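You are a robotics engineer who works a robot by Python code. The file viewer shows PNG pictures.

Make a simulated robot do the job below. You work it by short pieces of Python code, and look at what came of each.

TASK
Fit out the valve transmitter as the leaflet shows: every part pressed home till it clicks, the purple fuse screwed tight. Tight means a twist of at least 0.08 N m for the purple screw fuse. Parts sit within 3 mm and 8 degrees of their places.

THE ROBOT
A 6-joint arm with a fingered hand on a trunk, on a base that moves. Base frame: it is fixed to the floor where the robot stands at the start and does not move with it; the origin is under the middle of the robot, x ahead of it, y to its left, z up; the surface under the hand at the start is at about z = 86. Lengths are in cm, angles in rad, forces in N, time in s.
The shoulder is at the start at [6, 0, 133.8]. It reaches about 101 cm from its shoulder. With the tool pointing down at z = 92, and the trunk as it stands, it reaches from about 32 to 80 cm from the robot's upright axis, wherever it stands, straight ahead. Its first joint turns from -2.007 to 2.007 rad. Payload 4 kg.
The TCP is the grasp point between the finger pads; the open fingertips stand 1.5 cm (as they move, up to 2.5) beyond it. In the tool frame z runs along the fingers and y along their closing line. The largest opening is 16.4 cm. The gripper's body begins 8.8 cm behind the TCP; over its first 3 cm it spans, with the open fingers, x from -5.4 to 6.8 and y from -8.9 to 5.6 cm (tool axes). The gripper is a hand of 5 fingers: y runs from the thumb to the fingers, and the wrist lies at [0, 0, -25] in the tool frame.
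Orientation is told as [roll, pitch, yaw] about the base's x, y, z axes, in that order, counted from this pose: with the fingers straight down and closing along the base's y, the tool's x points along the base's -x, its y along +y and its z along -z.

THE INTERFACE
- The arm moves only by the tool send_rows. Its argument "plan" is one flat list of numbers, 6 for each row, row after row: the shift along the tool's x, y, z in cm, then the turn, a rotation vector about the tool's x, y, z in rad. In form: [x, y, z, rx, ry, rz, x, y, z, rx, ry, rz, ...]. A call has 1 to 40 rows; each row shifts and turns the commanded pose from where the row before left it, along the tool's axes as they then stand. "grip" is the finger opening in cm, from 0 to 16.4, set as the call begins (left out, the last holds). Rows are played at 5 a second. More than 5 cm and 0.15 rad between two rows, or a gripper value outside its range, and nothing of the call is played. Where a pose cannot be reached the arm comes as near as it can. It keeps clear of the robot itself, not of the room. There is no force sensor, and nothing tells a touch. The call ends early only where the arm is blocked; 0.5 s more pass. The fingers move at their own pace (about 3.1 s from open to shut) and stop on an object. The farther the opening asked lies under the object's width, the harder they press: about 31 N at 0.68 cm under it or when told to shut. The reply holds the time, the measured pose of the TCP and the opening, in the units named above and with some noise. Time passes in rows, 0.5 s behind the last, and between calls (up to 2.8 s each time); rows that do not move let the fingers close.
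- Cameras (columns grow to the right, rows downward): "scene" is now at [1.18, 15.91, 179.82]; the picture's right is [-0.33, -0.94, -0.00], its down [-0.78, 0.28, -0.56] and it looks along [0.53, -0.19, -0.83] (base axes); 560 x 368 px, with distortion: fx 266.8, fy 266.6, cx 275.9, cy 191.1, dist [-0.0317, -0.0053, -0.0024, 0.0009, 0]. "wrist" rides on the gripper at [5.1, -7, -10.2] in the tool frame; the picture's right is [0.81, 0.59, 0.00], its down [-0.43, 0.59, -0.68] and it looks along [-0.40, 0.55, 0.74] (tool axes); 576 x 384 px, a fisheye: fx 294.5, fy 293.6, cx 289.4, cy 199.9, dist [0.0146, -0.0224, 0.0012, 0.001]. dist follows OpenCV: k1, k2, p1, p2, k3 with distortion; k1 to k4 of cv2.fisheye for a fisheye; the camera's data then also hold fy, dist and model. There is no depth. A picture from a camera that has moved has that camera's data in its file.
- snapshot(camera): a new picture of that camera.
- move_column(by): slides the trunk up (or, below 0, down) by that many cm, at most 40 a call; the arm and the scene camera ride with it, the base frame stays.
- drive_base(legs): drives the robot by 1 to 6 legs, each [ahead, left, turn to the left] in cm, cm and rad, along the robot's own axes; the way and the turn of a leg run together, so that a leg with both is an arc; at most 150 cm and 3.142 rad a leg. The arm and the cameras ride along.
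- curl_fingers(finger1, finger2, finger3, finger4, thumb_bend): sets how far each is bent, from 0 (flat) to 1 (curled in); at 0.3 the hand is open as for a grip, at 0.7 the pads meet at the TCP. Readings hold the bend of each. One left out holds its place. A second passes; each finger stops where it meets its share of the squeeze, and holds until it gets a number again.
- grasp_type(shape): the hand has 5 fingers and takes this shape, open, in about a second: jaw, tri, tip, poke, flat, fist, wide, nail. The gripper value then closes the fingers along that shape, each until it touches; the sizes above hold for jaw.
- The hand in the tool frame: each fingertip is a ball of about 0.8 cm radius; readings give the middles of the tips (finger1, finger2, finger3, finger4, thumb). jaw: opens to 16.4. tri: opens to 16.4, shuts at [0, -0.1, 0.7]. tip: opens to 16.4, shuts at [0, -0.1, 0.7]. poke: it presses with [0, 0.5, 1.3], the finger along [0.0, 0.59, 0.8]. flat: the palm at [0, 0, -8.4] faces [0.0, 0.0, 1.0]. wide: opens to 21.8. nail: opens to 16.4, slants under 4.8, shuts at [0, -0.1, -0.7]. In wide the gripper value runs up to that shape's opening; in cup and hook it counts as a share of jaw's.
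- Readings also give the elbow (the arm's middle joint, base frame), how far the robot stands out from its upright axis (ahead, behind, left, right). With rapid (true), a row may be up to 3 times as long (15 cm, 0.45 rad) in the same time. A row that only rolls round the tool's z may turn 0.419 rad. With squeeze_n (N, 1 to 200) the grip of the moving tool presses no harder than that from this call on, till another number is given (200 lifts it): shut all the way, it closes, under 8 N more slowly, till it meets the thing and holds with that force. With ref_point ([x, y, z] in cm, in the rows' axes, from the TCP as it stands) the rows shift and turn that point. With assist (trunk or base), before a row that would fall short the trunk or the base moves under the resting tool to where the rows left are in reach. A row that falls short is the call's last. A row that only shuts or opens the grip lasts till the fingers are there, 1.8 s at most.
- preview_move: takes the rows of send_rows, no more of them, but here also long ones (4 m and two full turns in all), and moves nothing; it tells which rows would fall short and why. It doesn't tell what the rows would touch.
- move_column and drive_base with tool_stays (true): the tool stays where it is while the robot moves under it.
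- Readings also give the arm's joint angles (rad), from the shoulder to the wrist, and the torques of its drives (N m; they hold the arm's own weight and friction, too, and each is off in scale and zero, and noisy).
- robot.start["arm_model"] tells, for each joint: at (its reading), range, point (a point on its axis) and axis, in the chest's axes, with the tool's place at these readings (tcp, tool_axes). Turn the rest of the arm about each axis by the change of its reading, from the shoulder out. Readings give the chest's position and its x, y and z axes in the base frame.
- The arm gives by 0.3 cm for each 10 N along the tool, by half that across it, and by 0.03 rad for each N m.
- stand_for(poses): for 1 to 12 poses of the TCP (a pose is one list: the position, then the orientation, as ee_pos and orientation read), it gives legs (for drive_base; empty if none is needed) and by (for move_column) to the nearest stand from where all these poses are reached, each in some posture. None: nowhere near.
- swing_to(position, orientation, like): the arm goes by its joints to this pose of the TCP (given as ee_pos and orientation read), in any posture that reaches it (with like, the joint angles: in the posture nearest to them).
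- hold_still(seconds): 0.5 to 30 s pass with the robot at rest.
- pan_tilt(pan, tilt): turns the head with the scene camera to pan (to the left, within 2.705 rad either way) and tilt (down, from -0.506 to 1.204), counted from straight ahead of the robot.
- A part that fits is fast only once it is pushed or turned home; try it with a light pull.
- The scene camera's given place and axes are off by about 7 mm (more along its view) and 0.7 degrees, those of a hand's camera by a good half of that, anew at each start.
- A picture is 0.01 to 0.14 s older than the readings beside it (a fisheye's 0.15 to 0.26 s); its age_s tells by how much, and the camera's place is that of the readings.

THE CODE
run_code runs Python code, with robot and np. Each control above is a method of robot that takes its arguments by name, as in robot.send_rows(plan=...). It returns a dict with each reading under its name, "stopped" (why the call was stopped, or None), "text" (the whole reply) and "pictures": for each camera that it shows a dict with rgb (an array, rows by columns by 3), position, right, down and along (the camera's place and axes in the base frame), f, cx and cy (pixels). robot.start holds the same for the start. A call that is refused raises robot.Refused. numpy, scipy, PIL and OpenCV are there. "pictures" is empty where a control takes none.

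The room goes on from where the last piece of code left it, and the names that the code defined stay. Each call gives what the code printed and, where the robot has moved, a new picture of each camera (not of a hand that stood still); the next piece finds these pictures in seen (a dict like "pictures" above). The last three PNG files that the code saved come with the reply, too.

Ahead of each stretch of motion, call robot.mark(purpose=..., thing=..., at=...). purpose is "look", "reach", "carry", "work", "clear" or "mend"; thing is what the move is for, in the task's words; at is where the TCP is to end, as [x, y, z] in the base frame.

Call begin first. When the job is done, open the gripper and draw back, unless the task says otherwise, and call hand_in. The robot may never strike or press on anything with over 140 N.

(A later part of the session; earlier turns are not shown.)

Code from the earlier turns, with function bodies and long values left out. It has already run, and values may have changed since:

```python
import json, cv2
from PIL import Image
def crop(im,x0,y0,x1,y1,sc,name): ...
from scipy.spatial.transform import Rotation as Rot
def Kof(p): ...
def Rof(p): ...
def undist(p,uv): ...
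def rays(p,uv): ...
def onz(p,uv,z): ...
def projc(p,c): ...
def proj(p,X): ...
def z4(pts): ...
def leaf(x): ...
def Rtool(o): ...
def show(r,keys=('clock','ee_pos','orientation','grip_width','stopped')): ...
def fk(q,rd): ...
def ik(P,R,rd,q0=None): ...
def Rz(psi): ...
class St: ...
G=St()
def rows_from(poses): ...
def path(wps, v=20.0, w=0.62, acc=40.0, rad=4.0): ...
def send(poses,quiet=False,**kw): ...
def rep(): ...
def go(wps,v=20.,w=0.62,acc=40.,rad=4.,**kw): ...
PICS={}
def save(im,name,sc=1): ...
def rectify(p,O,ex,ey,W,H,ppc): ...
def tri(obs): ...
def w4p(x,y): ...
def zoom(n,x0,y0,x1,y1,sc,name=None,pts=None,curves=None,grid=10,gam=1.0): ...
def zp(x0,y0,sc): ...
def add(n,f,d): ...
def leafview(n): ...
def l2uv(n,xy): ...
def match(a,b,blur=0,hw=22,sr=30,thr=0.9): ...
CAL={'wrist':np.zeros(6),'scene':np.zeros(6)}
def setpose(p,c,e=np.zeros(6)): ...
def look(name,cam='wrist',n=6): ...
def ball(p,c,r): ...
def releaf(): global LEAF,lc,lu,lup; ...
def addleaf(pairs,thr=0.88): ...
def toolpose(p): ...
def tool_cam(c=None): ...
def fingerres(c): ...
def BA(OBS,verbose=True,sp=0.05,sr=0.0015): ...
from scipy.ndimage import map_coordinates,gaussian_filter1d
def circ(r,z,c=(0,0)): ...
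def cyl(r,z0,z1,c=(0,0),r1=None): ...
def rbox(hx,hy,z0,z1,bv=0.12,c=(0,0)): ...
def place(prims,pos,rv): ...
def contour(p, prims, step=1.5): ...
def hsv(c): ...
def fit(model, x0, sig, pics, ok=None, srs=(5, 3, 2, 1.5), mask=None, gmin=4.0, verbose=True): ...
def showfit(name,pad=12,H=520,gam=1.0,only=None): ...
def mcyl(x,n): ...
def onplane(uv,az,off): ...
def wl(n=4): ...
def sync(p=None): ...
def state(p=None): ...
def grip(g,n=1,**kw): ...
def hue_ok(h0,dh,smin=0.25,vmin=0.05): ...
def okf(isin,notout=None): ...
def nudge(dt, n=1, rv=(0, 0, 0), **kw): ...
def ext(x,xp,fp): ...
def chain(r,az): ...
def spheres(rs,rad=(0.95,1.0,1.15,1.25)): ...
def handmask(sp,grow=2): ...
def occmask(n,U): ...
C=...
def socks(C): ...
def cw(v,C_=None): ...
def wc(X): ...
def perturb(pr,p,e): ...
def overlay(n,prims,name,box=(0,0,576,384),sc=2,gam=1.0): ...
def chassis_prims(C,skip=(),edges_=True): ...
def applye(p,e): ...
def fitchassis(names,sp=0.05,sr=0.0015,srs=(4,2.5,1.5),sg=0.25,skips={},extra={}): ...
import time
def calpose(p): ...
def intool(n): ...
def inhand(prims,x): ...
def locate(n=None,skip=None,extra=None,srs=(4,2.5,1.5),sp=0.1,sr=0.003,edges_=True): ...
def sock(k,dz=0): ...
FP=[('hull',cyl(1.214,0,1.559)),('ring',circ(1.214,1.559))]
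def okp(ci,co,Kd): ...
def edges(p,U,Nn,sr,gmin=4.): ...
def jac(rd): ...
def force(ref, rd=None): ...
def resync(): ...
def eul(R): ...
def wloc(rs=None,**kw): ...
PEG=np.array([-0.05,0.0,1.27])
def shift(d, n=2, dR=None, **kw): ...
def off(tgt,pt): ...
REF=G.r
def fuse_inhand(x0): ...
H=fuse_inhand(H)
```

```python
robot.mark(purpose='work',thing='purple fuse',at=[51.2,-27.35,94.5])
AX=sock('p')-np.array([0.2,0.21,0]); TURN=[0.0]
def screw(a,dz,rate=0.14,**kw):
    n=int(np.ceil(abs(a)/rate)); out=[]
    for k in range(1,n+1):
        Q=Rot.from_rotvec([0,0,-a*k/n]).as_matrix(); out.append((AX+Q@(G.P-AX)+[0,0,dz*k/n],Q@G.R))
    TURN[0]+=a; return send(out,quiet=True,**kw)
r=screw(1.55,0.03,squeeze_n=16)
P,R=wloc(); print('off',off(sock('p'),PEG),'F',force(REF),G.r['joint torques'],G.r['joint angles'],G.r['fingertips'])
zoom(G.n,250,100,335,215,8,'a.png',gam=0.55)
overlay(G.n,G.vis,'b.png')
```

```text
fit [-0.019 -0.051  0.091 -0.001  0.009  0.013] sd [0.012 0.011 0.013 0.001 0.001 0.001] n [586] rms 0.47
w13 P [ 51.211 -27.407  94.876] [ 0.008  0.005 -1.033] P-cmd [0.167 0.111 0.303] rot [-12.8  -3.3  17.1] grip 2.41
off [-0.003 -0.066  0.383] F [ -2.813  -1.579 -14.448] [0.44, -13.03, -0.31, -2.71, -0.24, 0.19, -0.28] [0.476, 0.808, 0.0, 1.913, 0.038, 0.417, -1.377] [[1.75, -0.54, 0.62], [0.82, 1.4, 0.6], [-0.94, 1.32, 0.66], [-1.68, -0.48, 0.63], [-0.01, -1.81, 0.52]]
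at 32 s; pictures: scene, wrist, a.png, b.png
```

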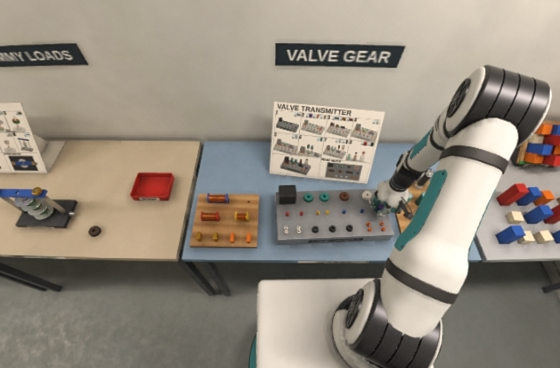

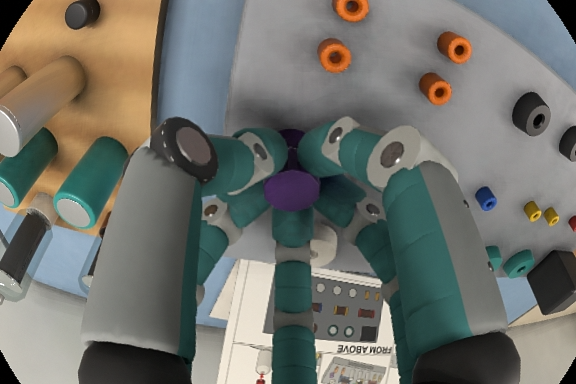

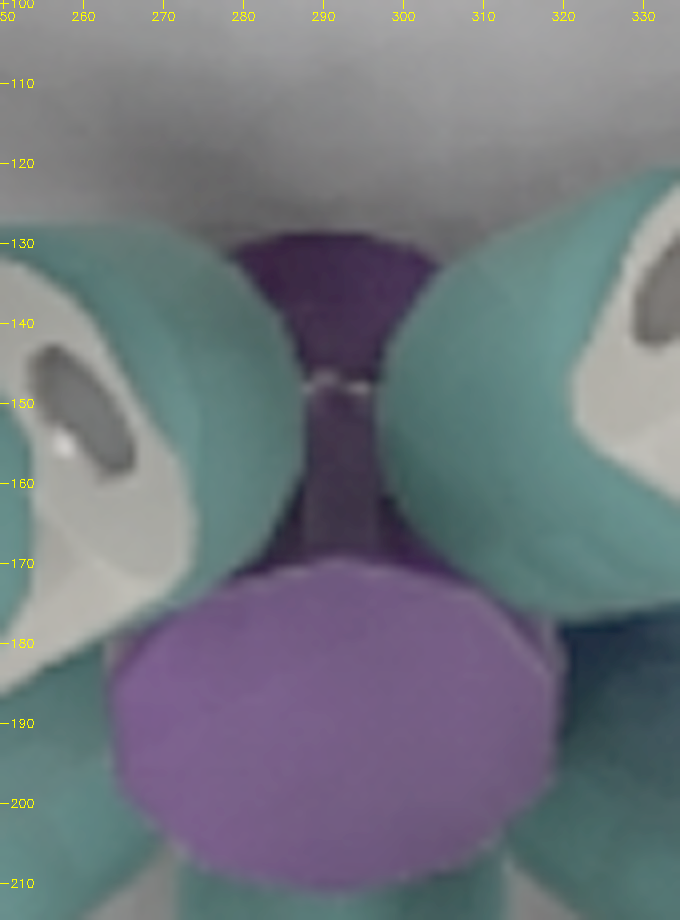

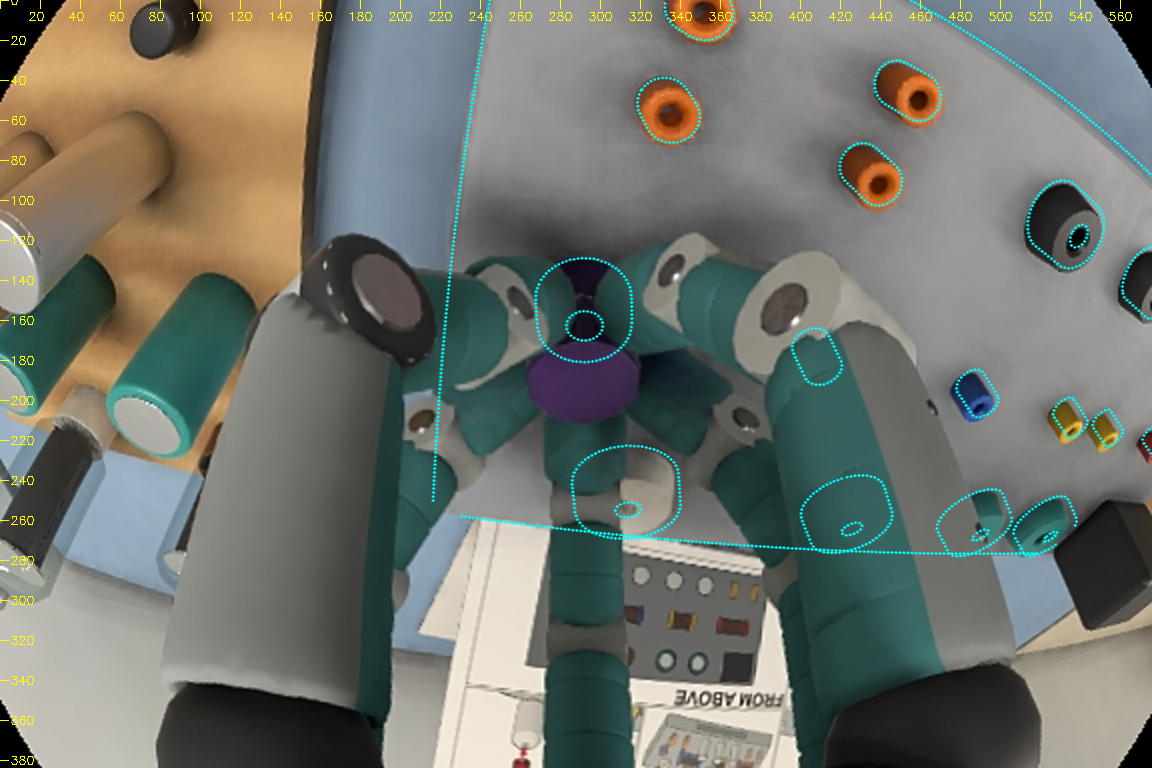

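```python
r=screw(2.0,-0.03)
P,R=wloc(); print('off',off(sock('p'),PEG),'F',force(REF),G.r['joint torques'],G.r['joint angles'],G.r['fingertips'],G.r['ee_pos'])
zoom(G.n,250,100,335,215,8,'a.png',gam=0.55)
overlay(G.n,G.vis,'b.png')
```

```text
fit [0.011 0.132 0.085 0.009 0.005 0.016] sd [0.015 0.015 0.007 0.001 0.001 0.001] n [630] rms 0.38
w14 P [ 51.299 -27.394  94.829] [ 0.01   0.019 -3.032] P-cmd [0.195 0.215 0.286] rot [ 2.2 -1.  17.6] grip 2.41
off [ 0.03  -0.037  0.336] F [  3.833   2.263 -13.68 ] [-3.14, -14.32, -0.29, -3.6, 0.55, -0.35, -0.29] [0.473, 0.803, 0.0, 1.934, 0.023, 0.375, 0.642] [[1.75, -0.54, 0.62], [0.82, 1.4, 0.6], [-0.94, 1.32, 0.66], [-1.68, -0.48, 0.63], [-0.01, -1.81, 0.52]] [51.35, -27.57, 94.82]
at 35 s; pictures: scene, wrist, a.png, b.png
```

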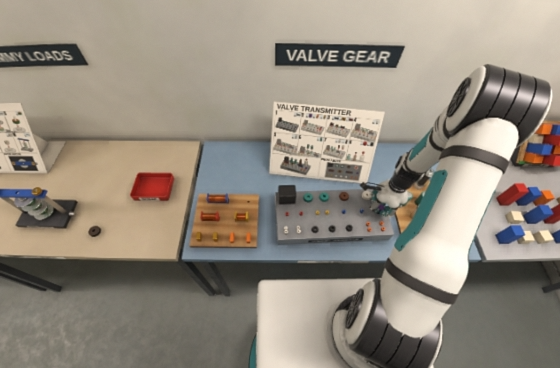

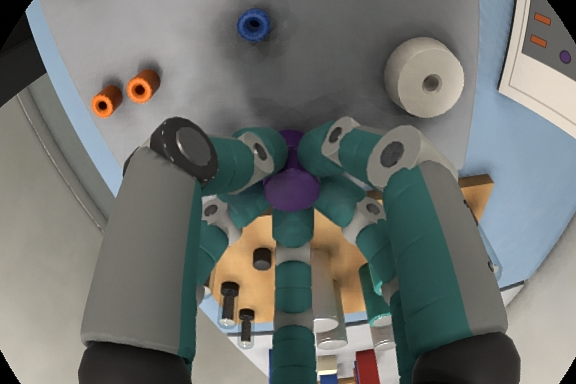

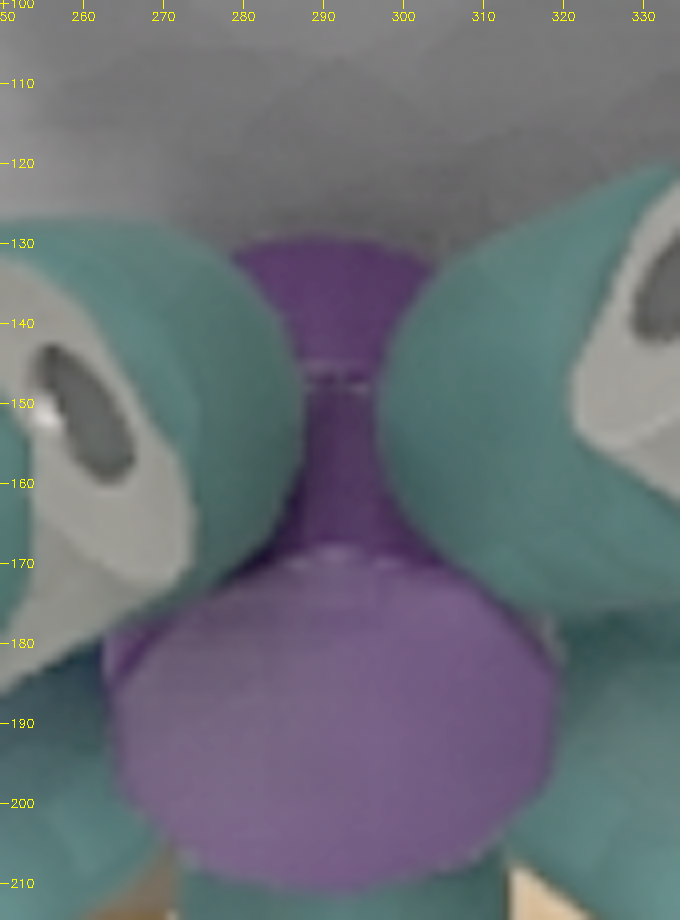

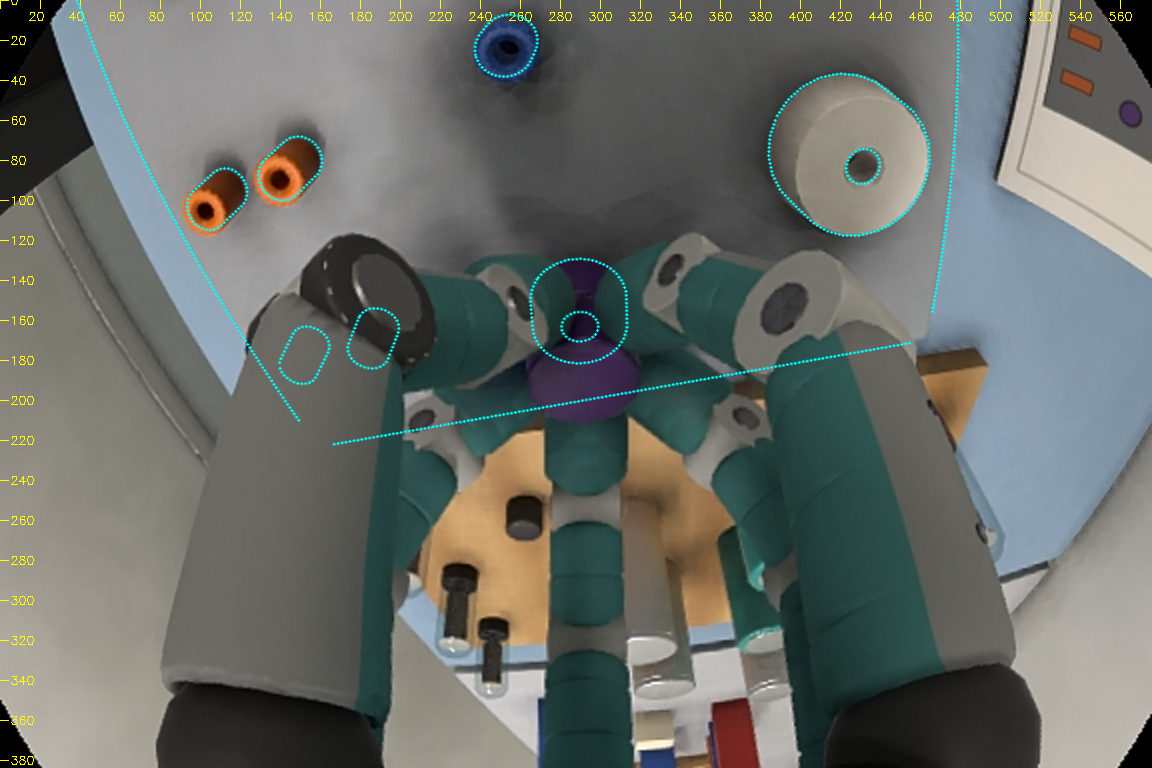

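```python
def prof(n,u0=289,u1=295,v0=118,v1=218):
    im=cv2.resize(PICS[n]['rgb'][v0:v1,u0:u1].astype(np.float32).mean(1,keepdims=True),(1,(v1-v0)*10),interpolation=cv2.INTER_CUBIC)[:,0]
    return v0+(np.arange(len(im))+.5)/10-.5,im
def marks(n):
    v,im=prof(n); g=np.linalg.norm(gaussian_filter1d(im,6,axis=0,order=1),axis=1); L=gaussian_filter1d(im.sum(1),4)
    f=lambda a,b,y:v[(v>a)&(v<b)][np.argmax(y[(v>a)&(v<b)])]
    return np.round([f(120,134,g),f(146,151,L),f(165,174,g),f(206,214,g)],2)
for n in('w10','w11','w12','w13','w14'): print(n,marks(n))
sN=look('s14','scene')
def shiftof(a,b,box):
    A=cv2.cvtColor(PICS[a]['rgb'],cv2.COLOR_RGB2GRAY).astype(np.float32); B=cv2.cvtColor(PICS[b]['rgb'],cv2.COLOR_RGB2GRAY).astype(np.float32)
    x0,y0,x1,y1=box; M=np.float32([[1,0,x0],[0,1,y0]])
    cc,M=cv2.findTransformECC(A[y0:y1,x0:x1],B,M,cv2.MOTION_TRANSLATION,(3,100,1e-6),None,1); return (M[:,2]-[x0,y0]).round(2),round(cc,3)
for nm,b in(('tray',(190,205,260,250)),('leaflet',(275,105,345,170)),('chassisL',(274,183,305,243)),('chassisM',(305,188,345,243))): print(nm,shiftof('s1','s14',b))
```

```text
w10 [121.05 146.55 167.75 210.25]
w11 [126.95 146.75 167.95 210.65]
w12 [128.25 146.95 169.65 211.15]
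w13 [128.45 147.65 169.35 211.15]
w14 [129.35 146.05 167.75 211.15]
tray (array([0.04, 0.05]), 0.968)
leaflet (array([0.11, 0.01]), 0.998)
chassisL (array([0.11, 0.28]), 0.972)
chassisM (array([0.05, 0.22]), 0.909)
at 35 s; pictures: none, as the robot has not moved
```

```python
r=screw(2.25,-0.03)
P,R=wloc(); print('off',off(sock('p'),PEG),'F',force(REF),G.r['joint torques'],G.r['joint angles'],G.r['fingertips'],G.r['ee_pos'])
print(marks(G.n))
zoom(G.n,250,100,335,215,8,'a.png',gam=0.55)
overlay(G.n,G.vis,'b.png')
```

```text
fit [-0.091 -0.005 -0.033  0.005 -0.008  0.018] sd [0.015 0.008 0.014 0.001 0.001 0.   ] n [782] rms 0.39
w15 P [ 51.057 -27.486  94.821] [0.003 0.016 1.006] P-cmd [0.069 0.126 0.308] rot [-3.7 -8.9 23.2] grip 2.4
off [-0.176 -0.087  0.328] F [  0.441  -3.537 -11.817] [-0.06, -15.92, -0.33, -5.19, -0.08, -0.88, -0.28] [0.457, 0.812, 0.0, 1.913, -0.058, 0.419, 2.979] [[1.75, -0.54, 0.62], [0.82, 1.4, 0.6], [-0.94, 1.32, 0.66], [-1.68, -0.48, 0.63], [-0.01, -1.81, 0.52]] [51.1, -27.36, 94.82]
[125.85 147.95 169.25 211.35]
at 39 s; pictures: scene, wrist, a.png, b.png
```

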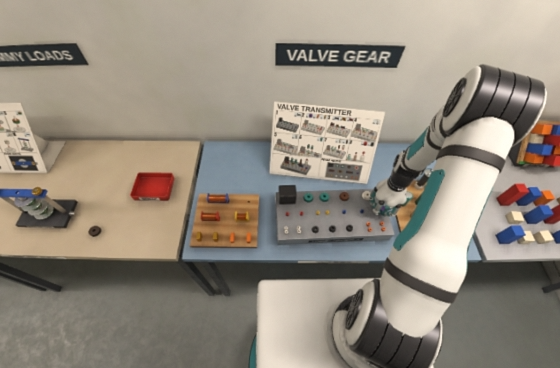

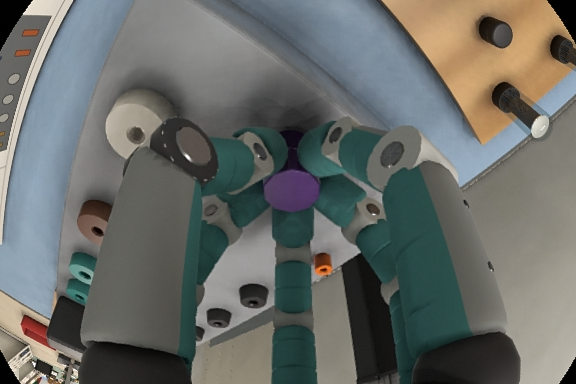

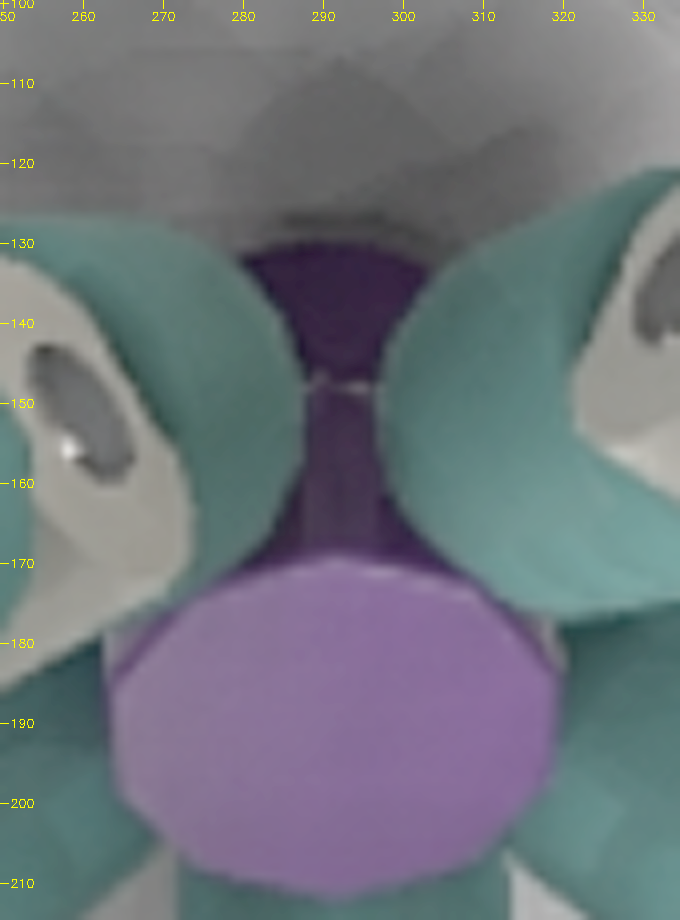

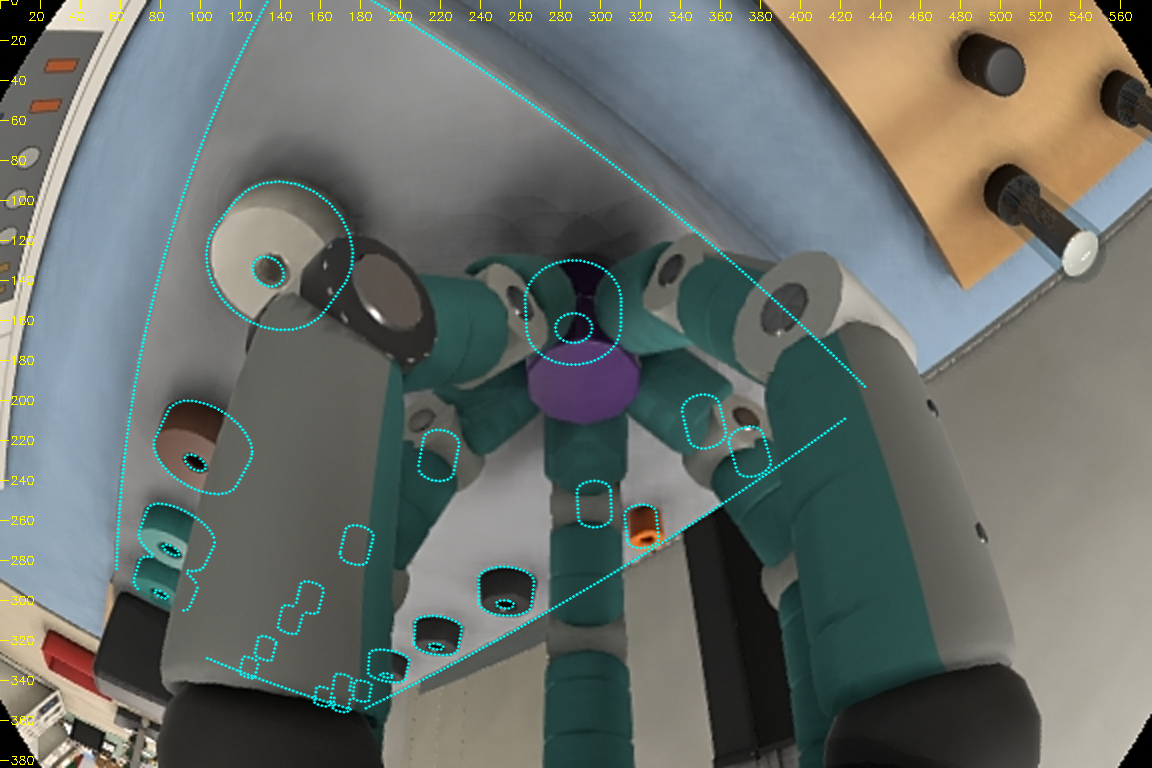

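```python
import copy
look('s15','scene')
for nm,b in(('tray',(190,205,260,250)),('leaflet',(275,105,345,170)),('chassisL',(274,183,305,243)),('chassisM',(305,188,345,243))): print(nm,shiftof('s1','s15',b),shiftof('s14','s15',b))
# faster global fit: sparse structure by hand
def gfit(names,srs=(4,2.5,1.5),sp=0.08,sr=(0.004,0.004,0.012),sg=0.2,skips={},fixed=(),prims=None):
    prims=prims or (lambda C_,n:chassis_prims(C_,skips.get(n,())))
    ks=[k for k in C if k not in fixed]; c0=np.array([C[k] for k in ks]); sig=np.array([0.01 if k=='yaw' else (0.1 if k[0] in 'rhit' else sg) for k in ks]); N=len(names)
    for n in names:
        p=PICS[n]; q=dict(p); setpose(q,CAL[p['cam']]); p['base']=(q['position'],Rof(q))
        p['e']=np.r_[p['position']-q['position'],Rot.from_matrix(Rof(p)@Rof(q).T).as_rotvec()]
    def cam(p,e):
        q={k:p[k] for k in('f','fy','cx','cy','dist','model')}; q['position']=p['base'][0]+e[:3]; q['right'],q['down'],q['along']=(Rot.from_rotvec(e[3:]).as_matrix()@p['base'][1]).T; return q
    def pts(pr,S):
        o=np.cumsum([0]+[len(X) for _,X in pr]); A=np.concatenate([X for _,X in pr]); b=o[S[:,0].astype(int)]
        return A[b+S[:,1].astype(int)]*(1-S[:,3:])+A[b+S[:,2].astype(int)]*S[:,3:]
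    c=c0.copy(); se=np.array([sp]*3+list(sr))
    for s_ in srs:
        Cc=dict(C,**dict(zip(ks,c))); D=[]; cache={}
        for n in names:
            p=PICS[n]; p.update({k:v for k,v in cam(p,p['e']).items()}); pr=prims(Cc,n)
            S,U,Nn,Kd=contour(p,pr); off_,good,ci,co=edges(p,U,Nn,s_,6); good&=occmask(n,U); S=S[good]
            X=pts(pr,S); dX=[]
            for k in ks:
                key=(k,tuple(skips.get(n,())),len(pr))
                if key not in cache: cache[key]=prims(dict(Cc,**{k:Cc[k]+1e-3}),n)
                dX.append((pts(cache[key],S)-X)/1e-3)
            D.append((p,X,np.array(dX),(U+off_[:,None]*Nn)[good],Nn[good]))
        cl=c.copy()
        for it in range(6):
            Hh=np.zeros((len(ks)+6*N,)*2); g=np.zeros(len(ks)+6*N); rms=[]
            for j,(p,X,dX,Tg,Nn) in enumerate(D):
                Xc=X+np.tensordot(c-cl,dX,1); q=cam(p,p['e']); res=lambda q_,X_:((proj(q_,X_)-Tg)*Nn).sum(1); e=res(q,Xc)
                dd=np.array([(res(q,Xc+1e-4*np.eye(3)[a])-e)/1e-4 for a in range(3)]).T
                J=np.c_[np.einsum('kna,na->nk',dX,dd),np.array([(res(cam(p,p['e']+1e-5*np.eye(6)[a]),Xc)-e)/1e-5 for a in range(6)]).T]
                w=1/(1+(e/max(0.4,s_*0.25))**2)/0.8**2; ix=np.r_[np.arange(len(ks)),len(ks)+6*j+np.arange(6)]
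                Hh[np.ix_(ix,ix)]+=J.T@(J*w[:,None]); g[ix]+=J.T@(w*e); rms.append(np.median(np.abs(e)))
            pv=np.r_[c-c0,np.concatenate([PICS[n]['e'] for n in names])]; ps=np.r_[sig,np.tile(se,N)]
            dx=-np.linalg.solve(Hh+np.diag(1/ps**2),g+pv/ps**2); c+=dx[:len(ks)]
            for j,n in enumerate(names): PICS[n]['e']=PICS[n]['e']+dx[len(ks)+6*j:len(ks)+6*j+6]
    C.update(zip(ks,c))
    for j,n in enumerate(names):
        p=PICS[n]; p.update(cam(p,p['e']))
        if p['cam']=='wrist': p['P'],p['R']=calpose(p)
        print(n,p['e'][:3].round(2),(p['e'][3:]*1000).round(1),len(D[j][1]),'med %.2f'%rms[j],p.get('P',np.zeros(3)).round(3))
    print({k:round(float(v),3) for k,v in C.items()})
t0=time.time(); gfit(['w0','w1','w4','w8','w10','w12','w13','w14','w15'],srs=(5,4,3,2,1.5)); print(time.time()-t0)
overlay('w15',chassis_prims(C),'a.png'); overlay('w13',chassis_prims(C),'b.png')
```

```text
tray (array([0.42, 0.07]), 0.957) (array([0.34, 0.02]), 0.974)
leaflet (array([0.41, 0.06]), 0.985) (array([0.34, 0.02]), 0.988)
chassisL (array([0.45, 0.31]), 0.972) (array([0.35, 0.  ]), 0.993)
chassisM (array([0.37, 0.27]), 0.906) (array([0.32, 0.03]), 0.99)
w0 [-0.03  0.1  -0.02] [ 2.2  4.7 -2.7] 630 med 0.24 [ 25.896 -40.127 113.767]
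w1 [ 0.01 -0.01 -0.  ] [ 3.7  3.2 -1.6] 678 med 0.26 [ 23.303 -36.892 113.755]
w4 [ 0.01 -0.04  0.01] [0.  0.7 2.8] 220 med 0.16 [ 66.187  30.215 101.429]
w8 [ 0.06 -0.11  0.01] [ 1.4  4.6 -2.2] 765 med 0.24 [ 51.086 -27.564 101.812]
w10 [-0.03  0.05  0.15] [-0.2  3.4 -2.2] 738 med 0.19 [ 51.208 -27.461  95.724]
w12 [-0.05 -0.01 -0.04] [-1.4  3.6 -1.3] 769 med 0.19 [ 51.188 -27.389  94.863]
w13 [-0.12 -0.13 -0.01] [ 1.9  1.  24.5] 910 med 0.27 [ 51.186 -27.368  94.841]
w14 [0.02 0.12 0.04] [ 7.9  4.9 15.9] 661 med 0.27 [ 51.31  -27.408  94.792]
w15 [ 0.12  0.04 -0.15] [ 6.4 -0.2 21.7] 890 med 0.22 [ 51.161 -27.438  94.743]
{'cx': 56.848, 'cy': -10.754, 'cz': 92.064, 'yaw': -1.88, 'L': 42.058, 'D': 19.843, 'yF': -6.826, 'yM': -0.279, 'yB': 6.659, 'xt1': -8.548, 'xt2': -2.336, 'xbr': 5.506, 'xwh': 14.534, 'xr': -14.617, 'xy': -4.064, 'xb': 7.486, 'xp': 17.554, 'xg1': -18.012, 'xg2': -13.726, 'xk1': -7.575, 'xk2': -1.356, 'xk3': 4.899, 'xo1': 12.033, 'xo2': 17.053, 'dr': 2.625, 'dy': 1.8, 'db': 3.42, 'dg': 0.708, 'do': 1.115, 'rt': 1.851, 'rbr': 1.839, 'rwh': 1.871, 'rp': 1.266, 'rk': 1.244, 'rs': 0.613, 'hB': 1.176, 'hp': 1.094, 'hk': 1.165, 'hs': 1.219, 'ip': 0.432, 'ik': 0.428, 'iB': 0.491, 'is_': 0.25, 'tp': 0.161}
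25.037096977233887
at 39 s; pictures: a.png, b.png
```

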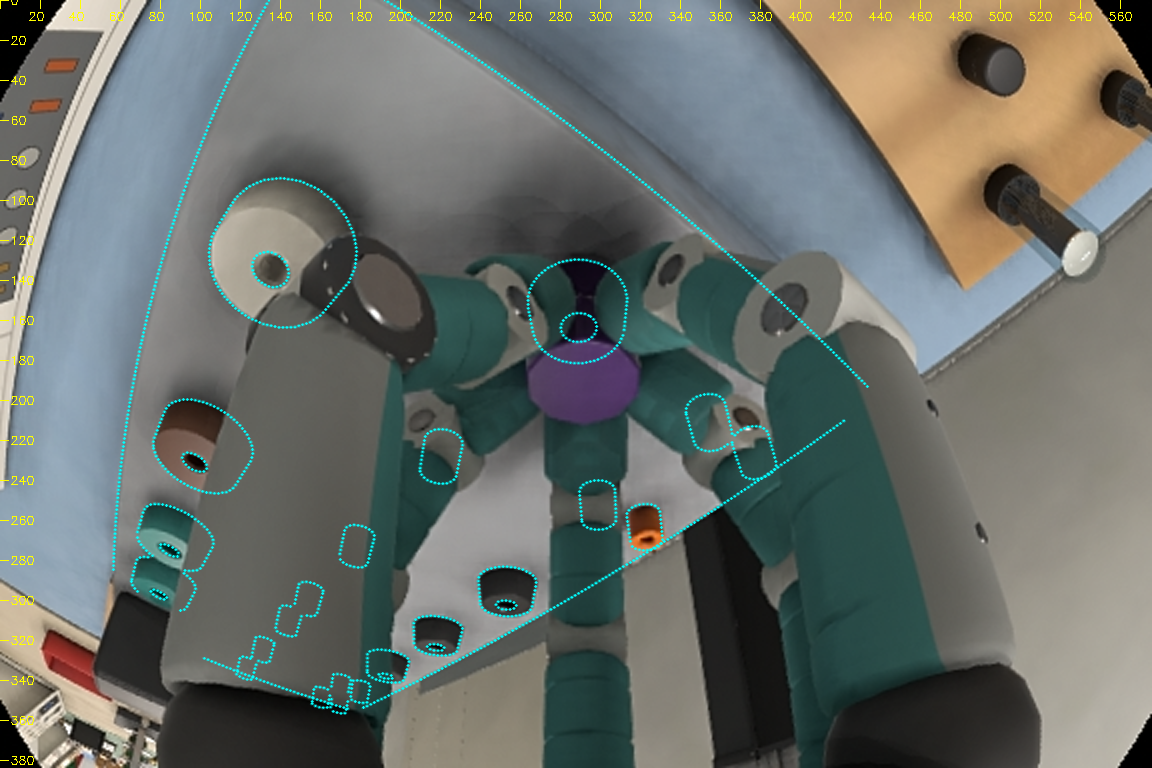

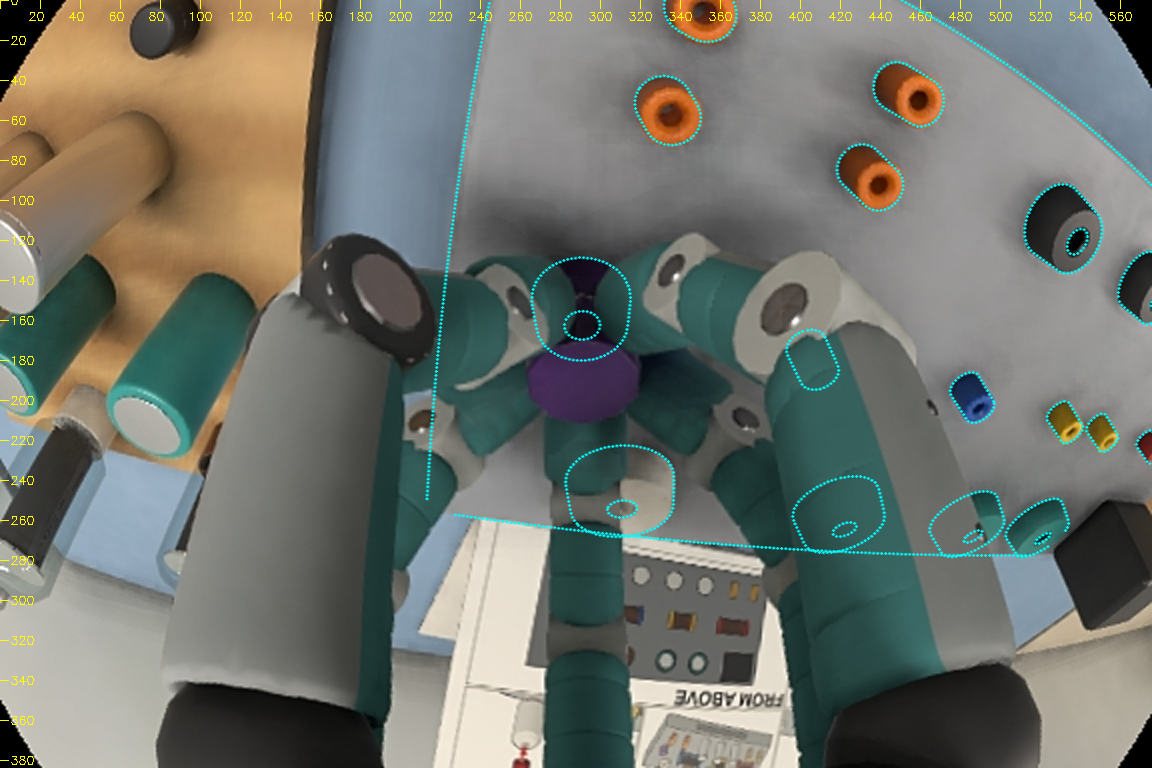

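```python
p=wl(); print('same picture?',shiftof('w15',G.n,(60,180,130,300)),shiftof('w15',G.n,(470,10,570,150)))
def hold(n): return [(G.P.copy(),G.R.copy())]*n
def turnrows(a,dz=0,rate=0.4,ax=None,P=None,R=None,ease=True):
    P=G.P if P is None else P; R=G.R if R is None else R; ax=AX if ax is None else ax
    n=int(np.ceil(abs(a)/rate))+(2 if ease else 0); w=np.ones(n)
    if ease: w[0]=w[-1]=0.3; w[1]=w[-2]=0.7
    t=np.cumsum(w)/w.sum(); out=[]
    for k in t:
        Q=Rot.from_rotvec([0,0,-a*k]).as_matrix(); out.append((ax+Q@(P-ax)+[0,0,dz*k],Q@R))
    return out
# take the push off and level the tool as the fingers open
Rl=Rz(eul(G.R)[2]); Pl=np.r_[AX[:2],G.P[2]+0.2]
send([(Pl,Rl)]*2,grip=3.9,quiet=True)
P,R=wloc(2.75); print(G.r['fingertips'])
G.es=0.8; F1=fit(mcyl,np.r_[sock('p',0.2),1.214,1.559],[.2,.2,.3,0,0],[G.n],ok=okp,mask=occmask,srs=(4,2.5,2),gmin=2); G.es=0.5
print('fuse bottom over socket',F1[:3]-sock('p')); showfit('a.png',gam=0.55,pad=25)
```

```text
same picture? (array([0., 0.]), 1.0) (array([-0., -0.]), 1.0)
fit [-0.017  0.018  0.006  0.001  0.003 -0.001] sd [0.016 0.006 0.012 0.001 0.001 0.   ] n [770] rms 0.28
w17 P [ 51.21  -27.519  94.598] [-0.002  0.004  0.985] P-cmd [ 0.165  0.064 -0.115] rot [-4.9  0.7  2. ] grip 2.94
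[[1.98, -0.56, 0.63], [1.08, 1.71, 0.63], [-1.07, 1.57, 0.61], [-2.02, -0.61, 0.52], [0.08, -2.1, 0.43]]
fit [ 51.109 -27.199  93.392   1.214   1.559] sd [0.009 0.021 0.028 0.    0.   ] n [132] rms 0.42
fuse bottom over socket [-0.127  0.189  0.235]
at 40 s; pictures: scene, wrist, a.png
```

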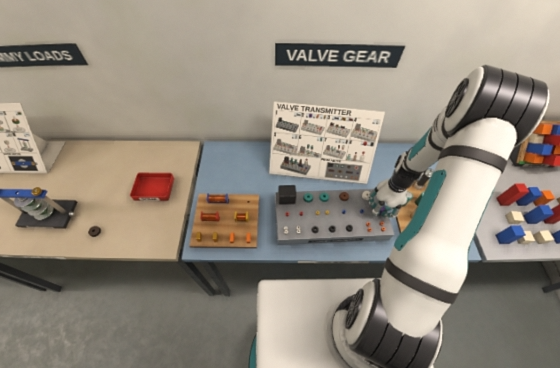

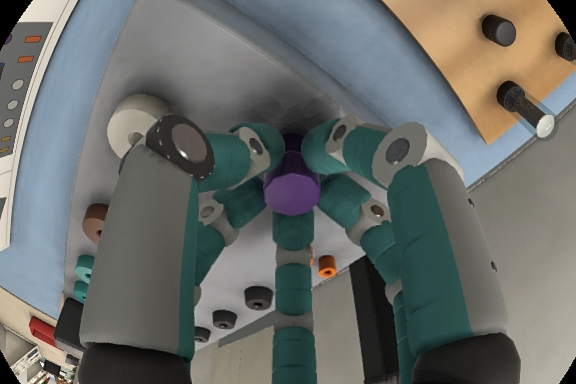

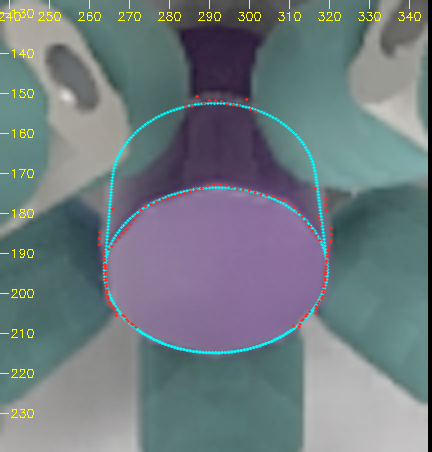

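```python
def rollrows(a,rate=0.4):
    n=int(np.ceil(abs(a)/rate))+2; w=np.ones(n); w[0]=w[-1]=0.3; w[1]=w[-2]=0.7; t=np.cumsum(w)/w.sum()
    return [(G.P.copy(),G.R@Rot.from_rotvec([0,0,a*k]).as_matrix()) for k in t]
def rows_from(poses):
    P,R=G.P.copy(),G.R.copy(); plan=[]
    for Pn,Rn in poses:
        d=R.T@(Pn-P); w=Rot.from_matrix(R.T@Rn).as_rotvec()
        plan+=[float(round(x,6))+0.0 for x in np.r_[d,w]]; P,R=Pn,Rn
    return plan
ps=rollrows(-5.85); send(ps+ps[-1:],grip=4.6)
P,R=wloc(3.1); print(G.r['fingertips'])
G.es=0.7; F1=fit(mcyl,np.r_[sock('p',0.3),1.214,1.559],[.02,.02,.3,0.1,0.1],[G.n],ok=okp,mask=occmask,srs=(4,2.5,2),gmin=2); G.es=0.5
print('fuse bottom over socket',F1[:3]-sock('p')); showfit('a.png',gam=0.55,pad=25)
zoom(G.n,250,110,335,225,8,'b.png',gam=0.55)
```

```text
t 44.0 ee [51.11, -27.45, 94.66] [-0.003, -0.002, 0.556] err [ 0.06  0.13 -0.05] [-2. -3.  6.] grip 4.71 q [0.471, 0.812, 0.0, 1.918, 0.005, 0.407, -2.943]
fit [-0.117  0.048 -0.107 -0.001  0.005 -0.01 ] sd [0.015 0.006 0.01  0.    0.001 0.   ] n [792] rms 0.29
w18 P [ 51.164 -27.552  94.536] [-0.002  0.001  0.544] P-cmd [ 0.119  0.031 -0.177] rot [-2.1 -0.2 -6.2] grip 4.71
[[2.85, -0.91, 0.61], [1.77, 2.5, 0.65], [-1.79, 2.58, 0.56], [-2.86, -0.94, 0.55], [0.08, -3.12, 0.58]]
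fit [ 51.214 -27.388  93.442   1.171   1.683] sd [0.004 0.02  0.03  0.004 0.017] n [171] rms 0.39
fuse bottom over socket [-0.022  0.001  0.285]
at 44 s; pictures: scene, wrist, a.png, b.png
```

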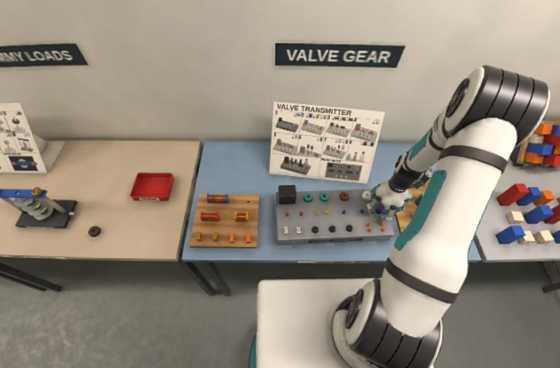

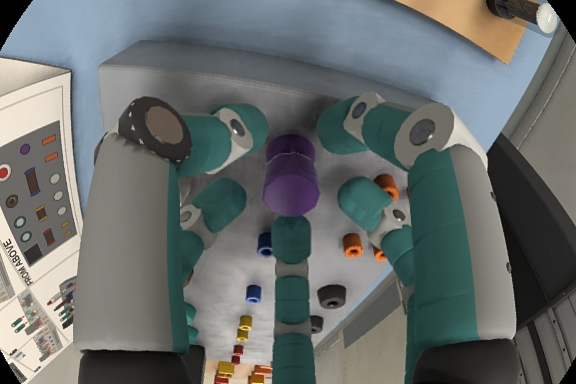

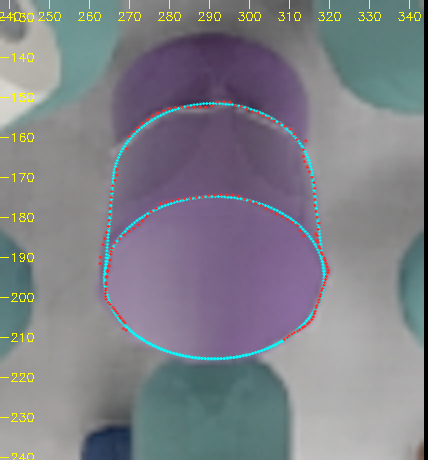

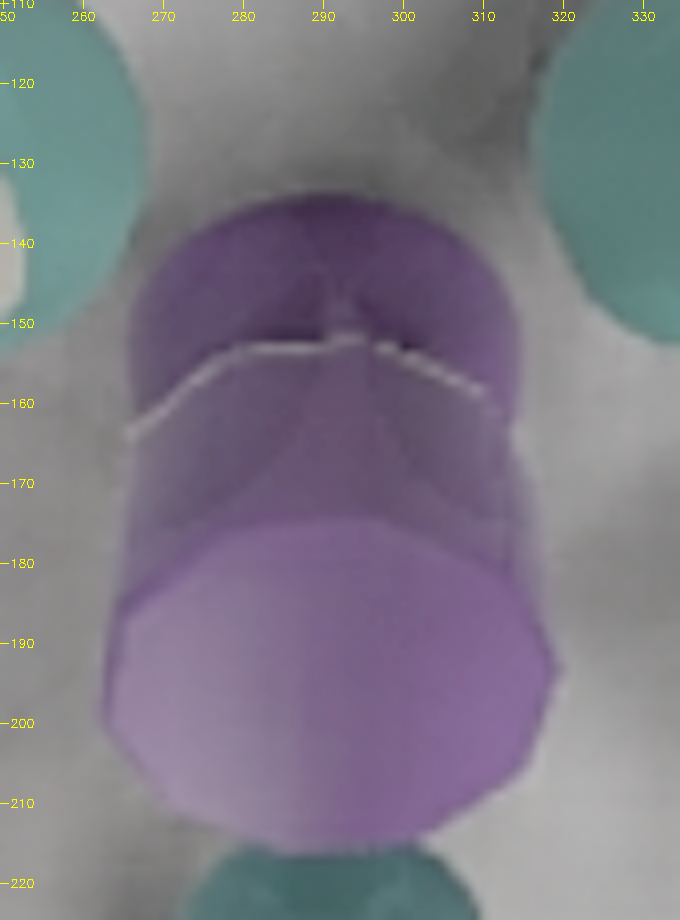

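```python
o=PICS[G.n]['P']-sock('p'); shift([-o[0],-o[1],0.5],1)
REF=G.r
grip(0.0,2,squeeze_n=20)
print(G.r['grip_width'],G.r['joint torques'],force(REF))
AX=G.P.copy()
ps=[(G.P+[0,0,-0.2],G.R),(G.P+[0,0,-0.4],G.R)]
send(ps+turnrows(2.9,-0.1,0.14,P=ps[-1][0]),quiet=True)
P,R=wloc(2.0); print('F',force(REF),G.r['joint torques'],G.r['joint angles'],G.r['fingertips'])
zoom(G.n,250,110,335,225,8,'b.png',gam=0.55)
```

```text
2.15 [-1.45, -20.92, -0.35, -6.55, 0.07, -0.26, -0.28] [0.76  0.521 1.698]
fit [-0.187 -0.01   0.158  0.003  0.005  0.012] sd [0.021 0.023 0.012 0.002 0.001 0.001] n [397] rms 0.45
w19 P [ 51.242 -27.566  94.966] [ 0.006 -0.005 -2.332] P-cmd [ 0.125 -0.146  0.253] rot [-7.7 -1.2 17.6] grip 2.17
F [ 2.791  6.319 -2.136] [-3.88, -18.07, -0.44, -3.97, 0.86, 0.34, -0.29] [0.468, 0.805, 0.0, 1.922, -0.009, 0.403, -0.028] [[1.82, -0.56, 0.61], [1.02, 1.27, 0.62], [-0.89, 1.2, 0.62], [-1.5, -0.46, 0.67], [0.07, -1.84, 0.55]]
at 52 s; pictures: scene, wrist, b.png
```

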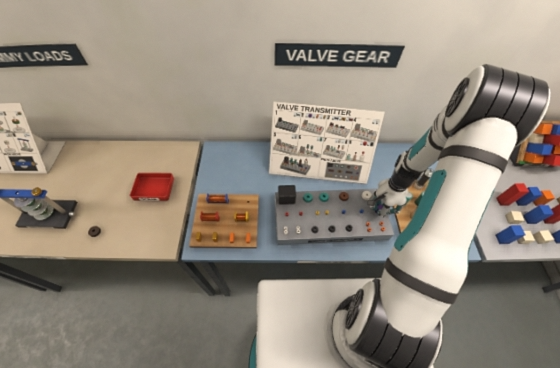

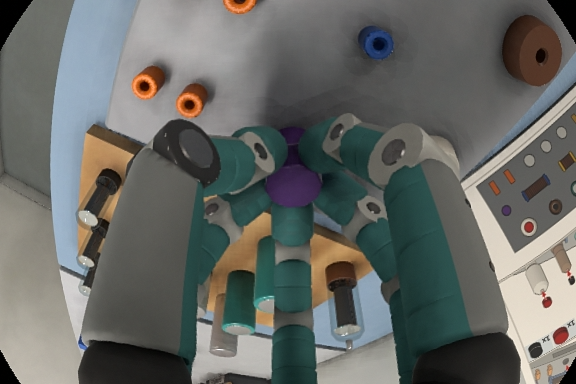

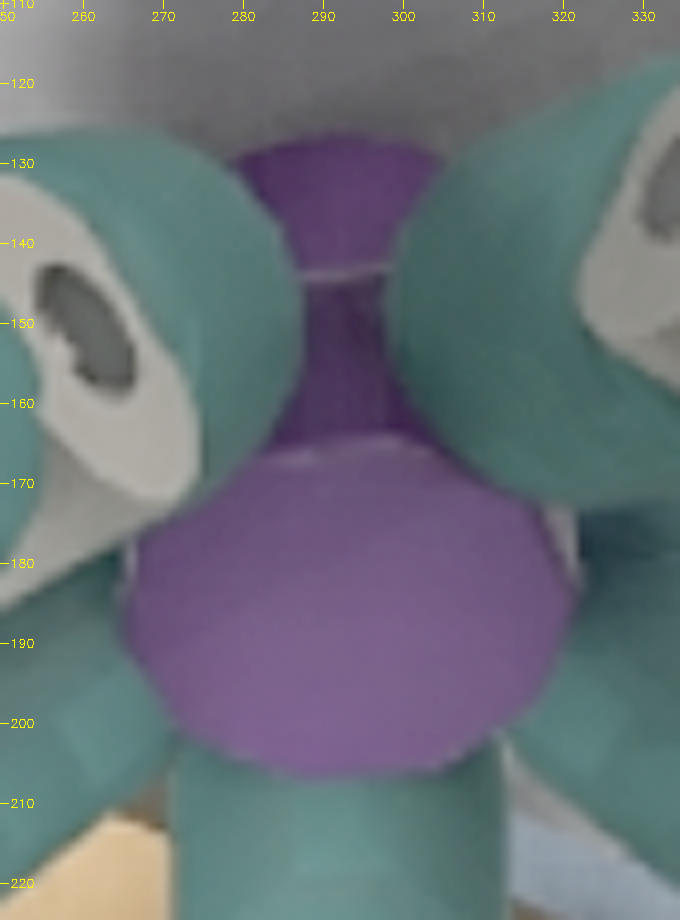

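```python
ps=turnrows(2.9,-0.05,0.14); send(ps+ps[-1:],quiet=True)
P,R=wloc(2.0); print('F',force(REF),G.r['joint torques'],G.r['joint angles'],G.r['fingertips'])
zoom(G.n,250,110,335,225,8,'b.png',gam=0.55)
```

```text
fit [ 0.192  0.016 -0.069 -0.002  0.002  0.031] sd [0.013 0.007 0.012 0.001 0.001 0.   ] n [904] rms 0.36
w20 P [ 51.203 -27.276  94.748] [-0.006  0.005  1.067] P-cmd [0.086 0.144 0.085] rot [-7.2 -2.3 33.5] grip 2.18
F [ 3.333 -0.539 -2.837] [-2.02, -19.82, -0.33, -7.05, 0.14, -0.99, -0.31] [0.466, 0.806, 0.0, 1.925, 0.0, 0.401, 2.871] [[1.82, -0.56, 0.61], [1.0, 1.33, 0.73], [-0.88, 1.13, 0.57], [-1.5, -0.46, 0.67], [0.07, -1.84, 0.55]]
at 57 s; pictures: scene, wrist, b.png
```

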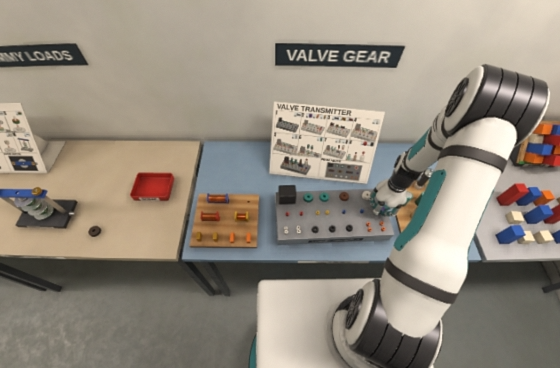

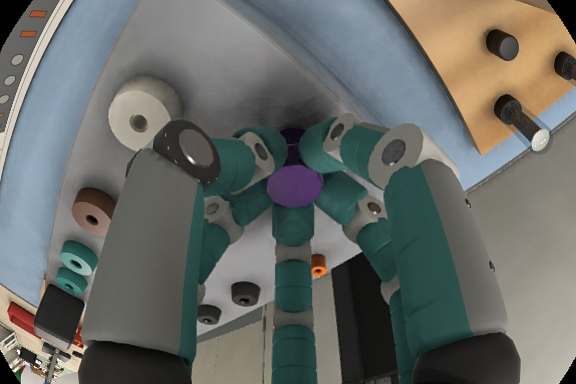

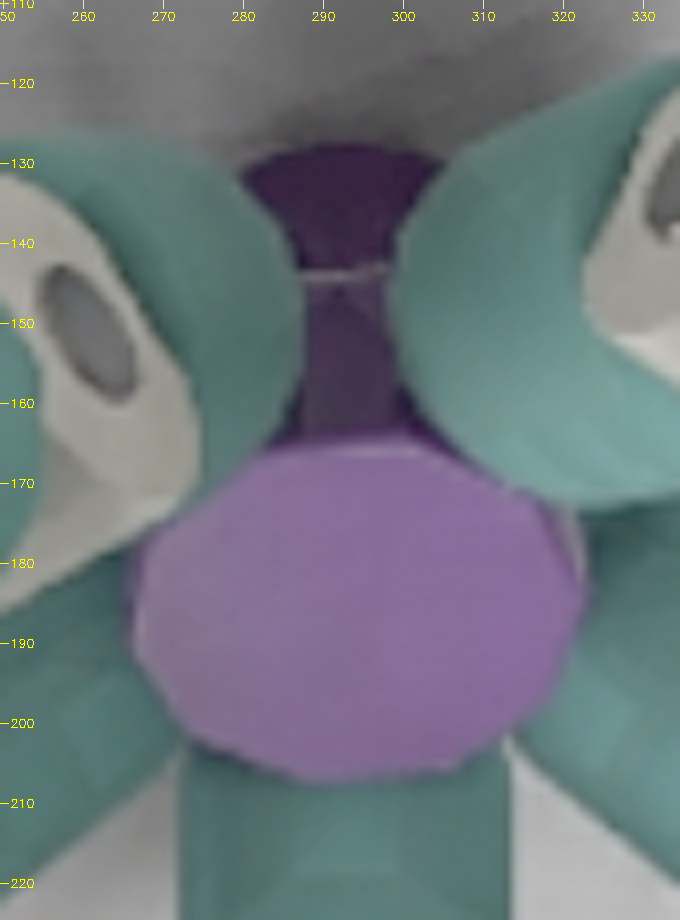

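```python
look('s20','scene')
for nm,b in(('tray',(190,205,260,250)),('leaflet',(275,105,345,170)),('chassisL',(274,183,305,243)),('chassisM',(305,188,345,243))): print(nm,shiftof('s1','s20',b))
overlay(G.n,G.vis,'a.png'); print(eul(toolpose(PICS[G.n])[1]),G.r['orientation'],eul(G.R))
# right tray in w15, w17, w20: where do its parts land with the poses as read?
for n in('w15','w17','w20'): zoom(n,440,0,576,170,5,'t_%s.png'%n)
save(np.concatenate([np.array(Image.open('t_%s.png'%n)) for n in('w17','w20')],1),'b.png')
```

```text
tray (array([0.2 , 0.11]), 0.964)
leaflet (array([0.23, 0.05]), 0.991)
chassisL (array([0.24, 0.38]), 0.969)
chassisM (array([0.22, 0.3 ]), 0.907)
[-0.007  0.003  1.036] [-0.006, 0.002, 1.038] [0.    0.    1.033]
at 57 s; pictures: t_w17.png, t_w20.png, b.png
```

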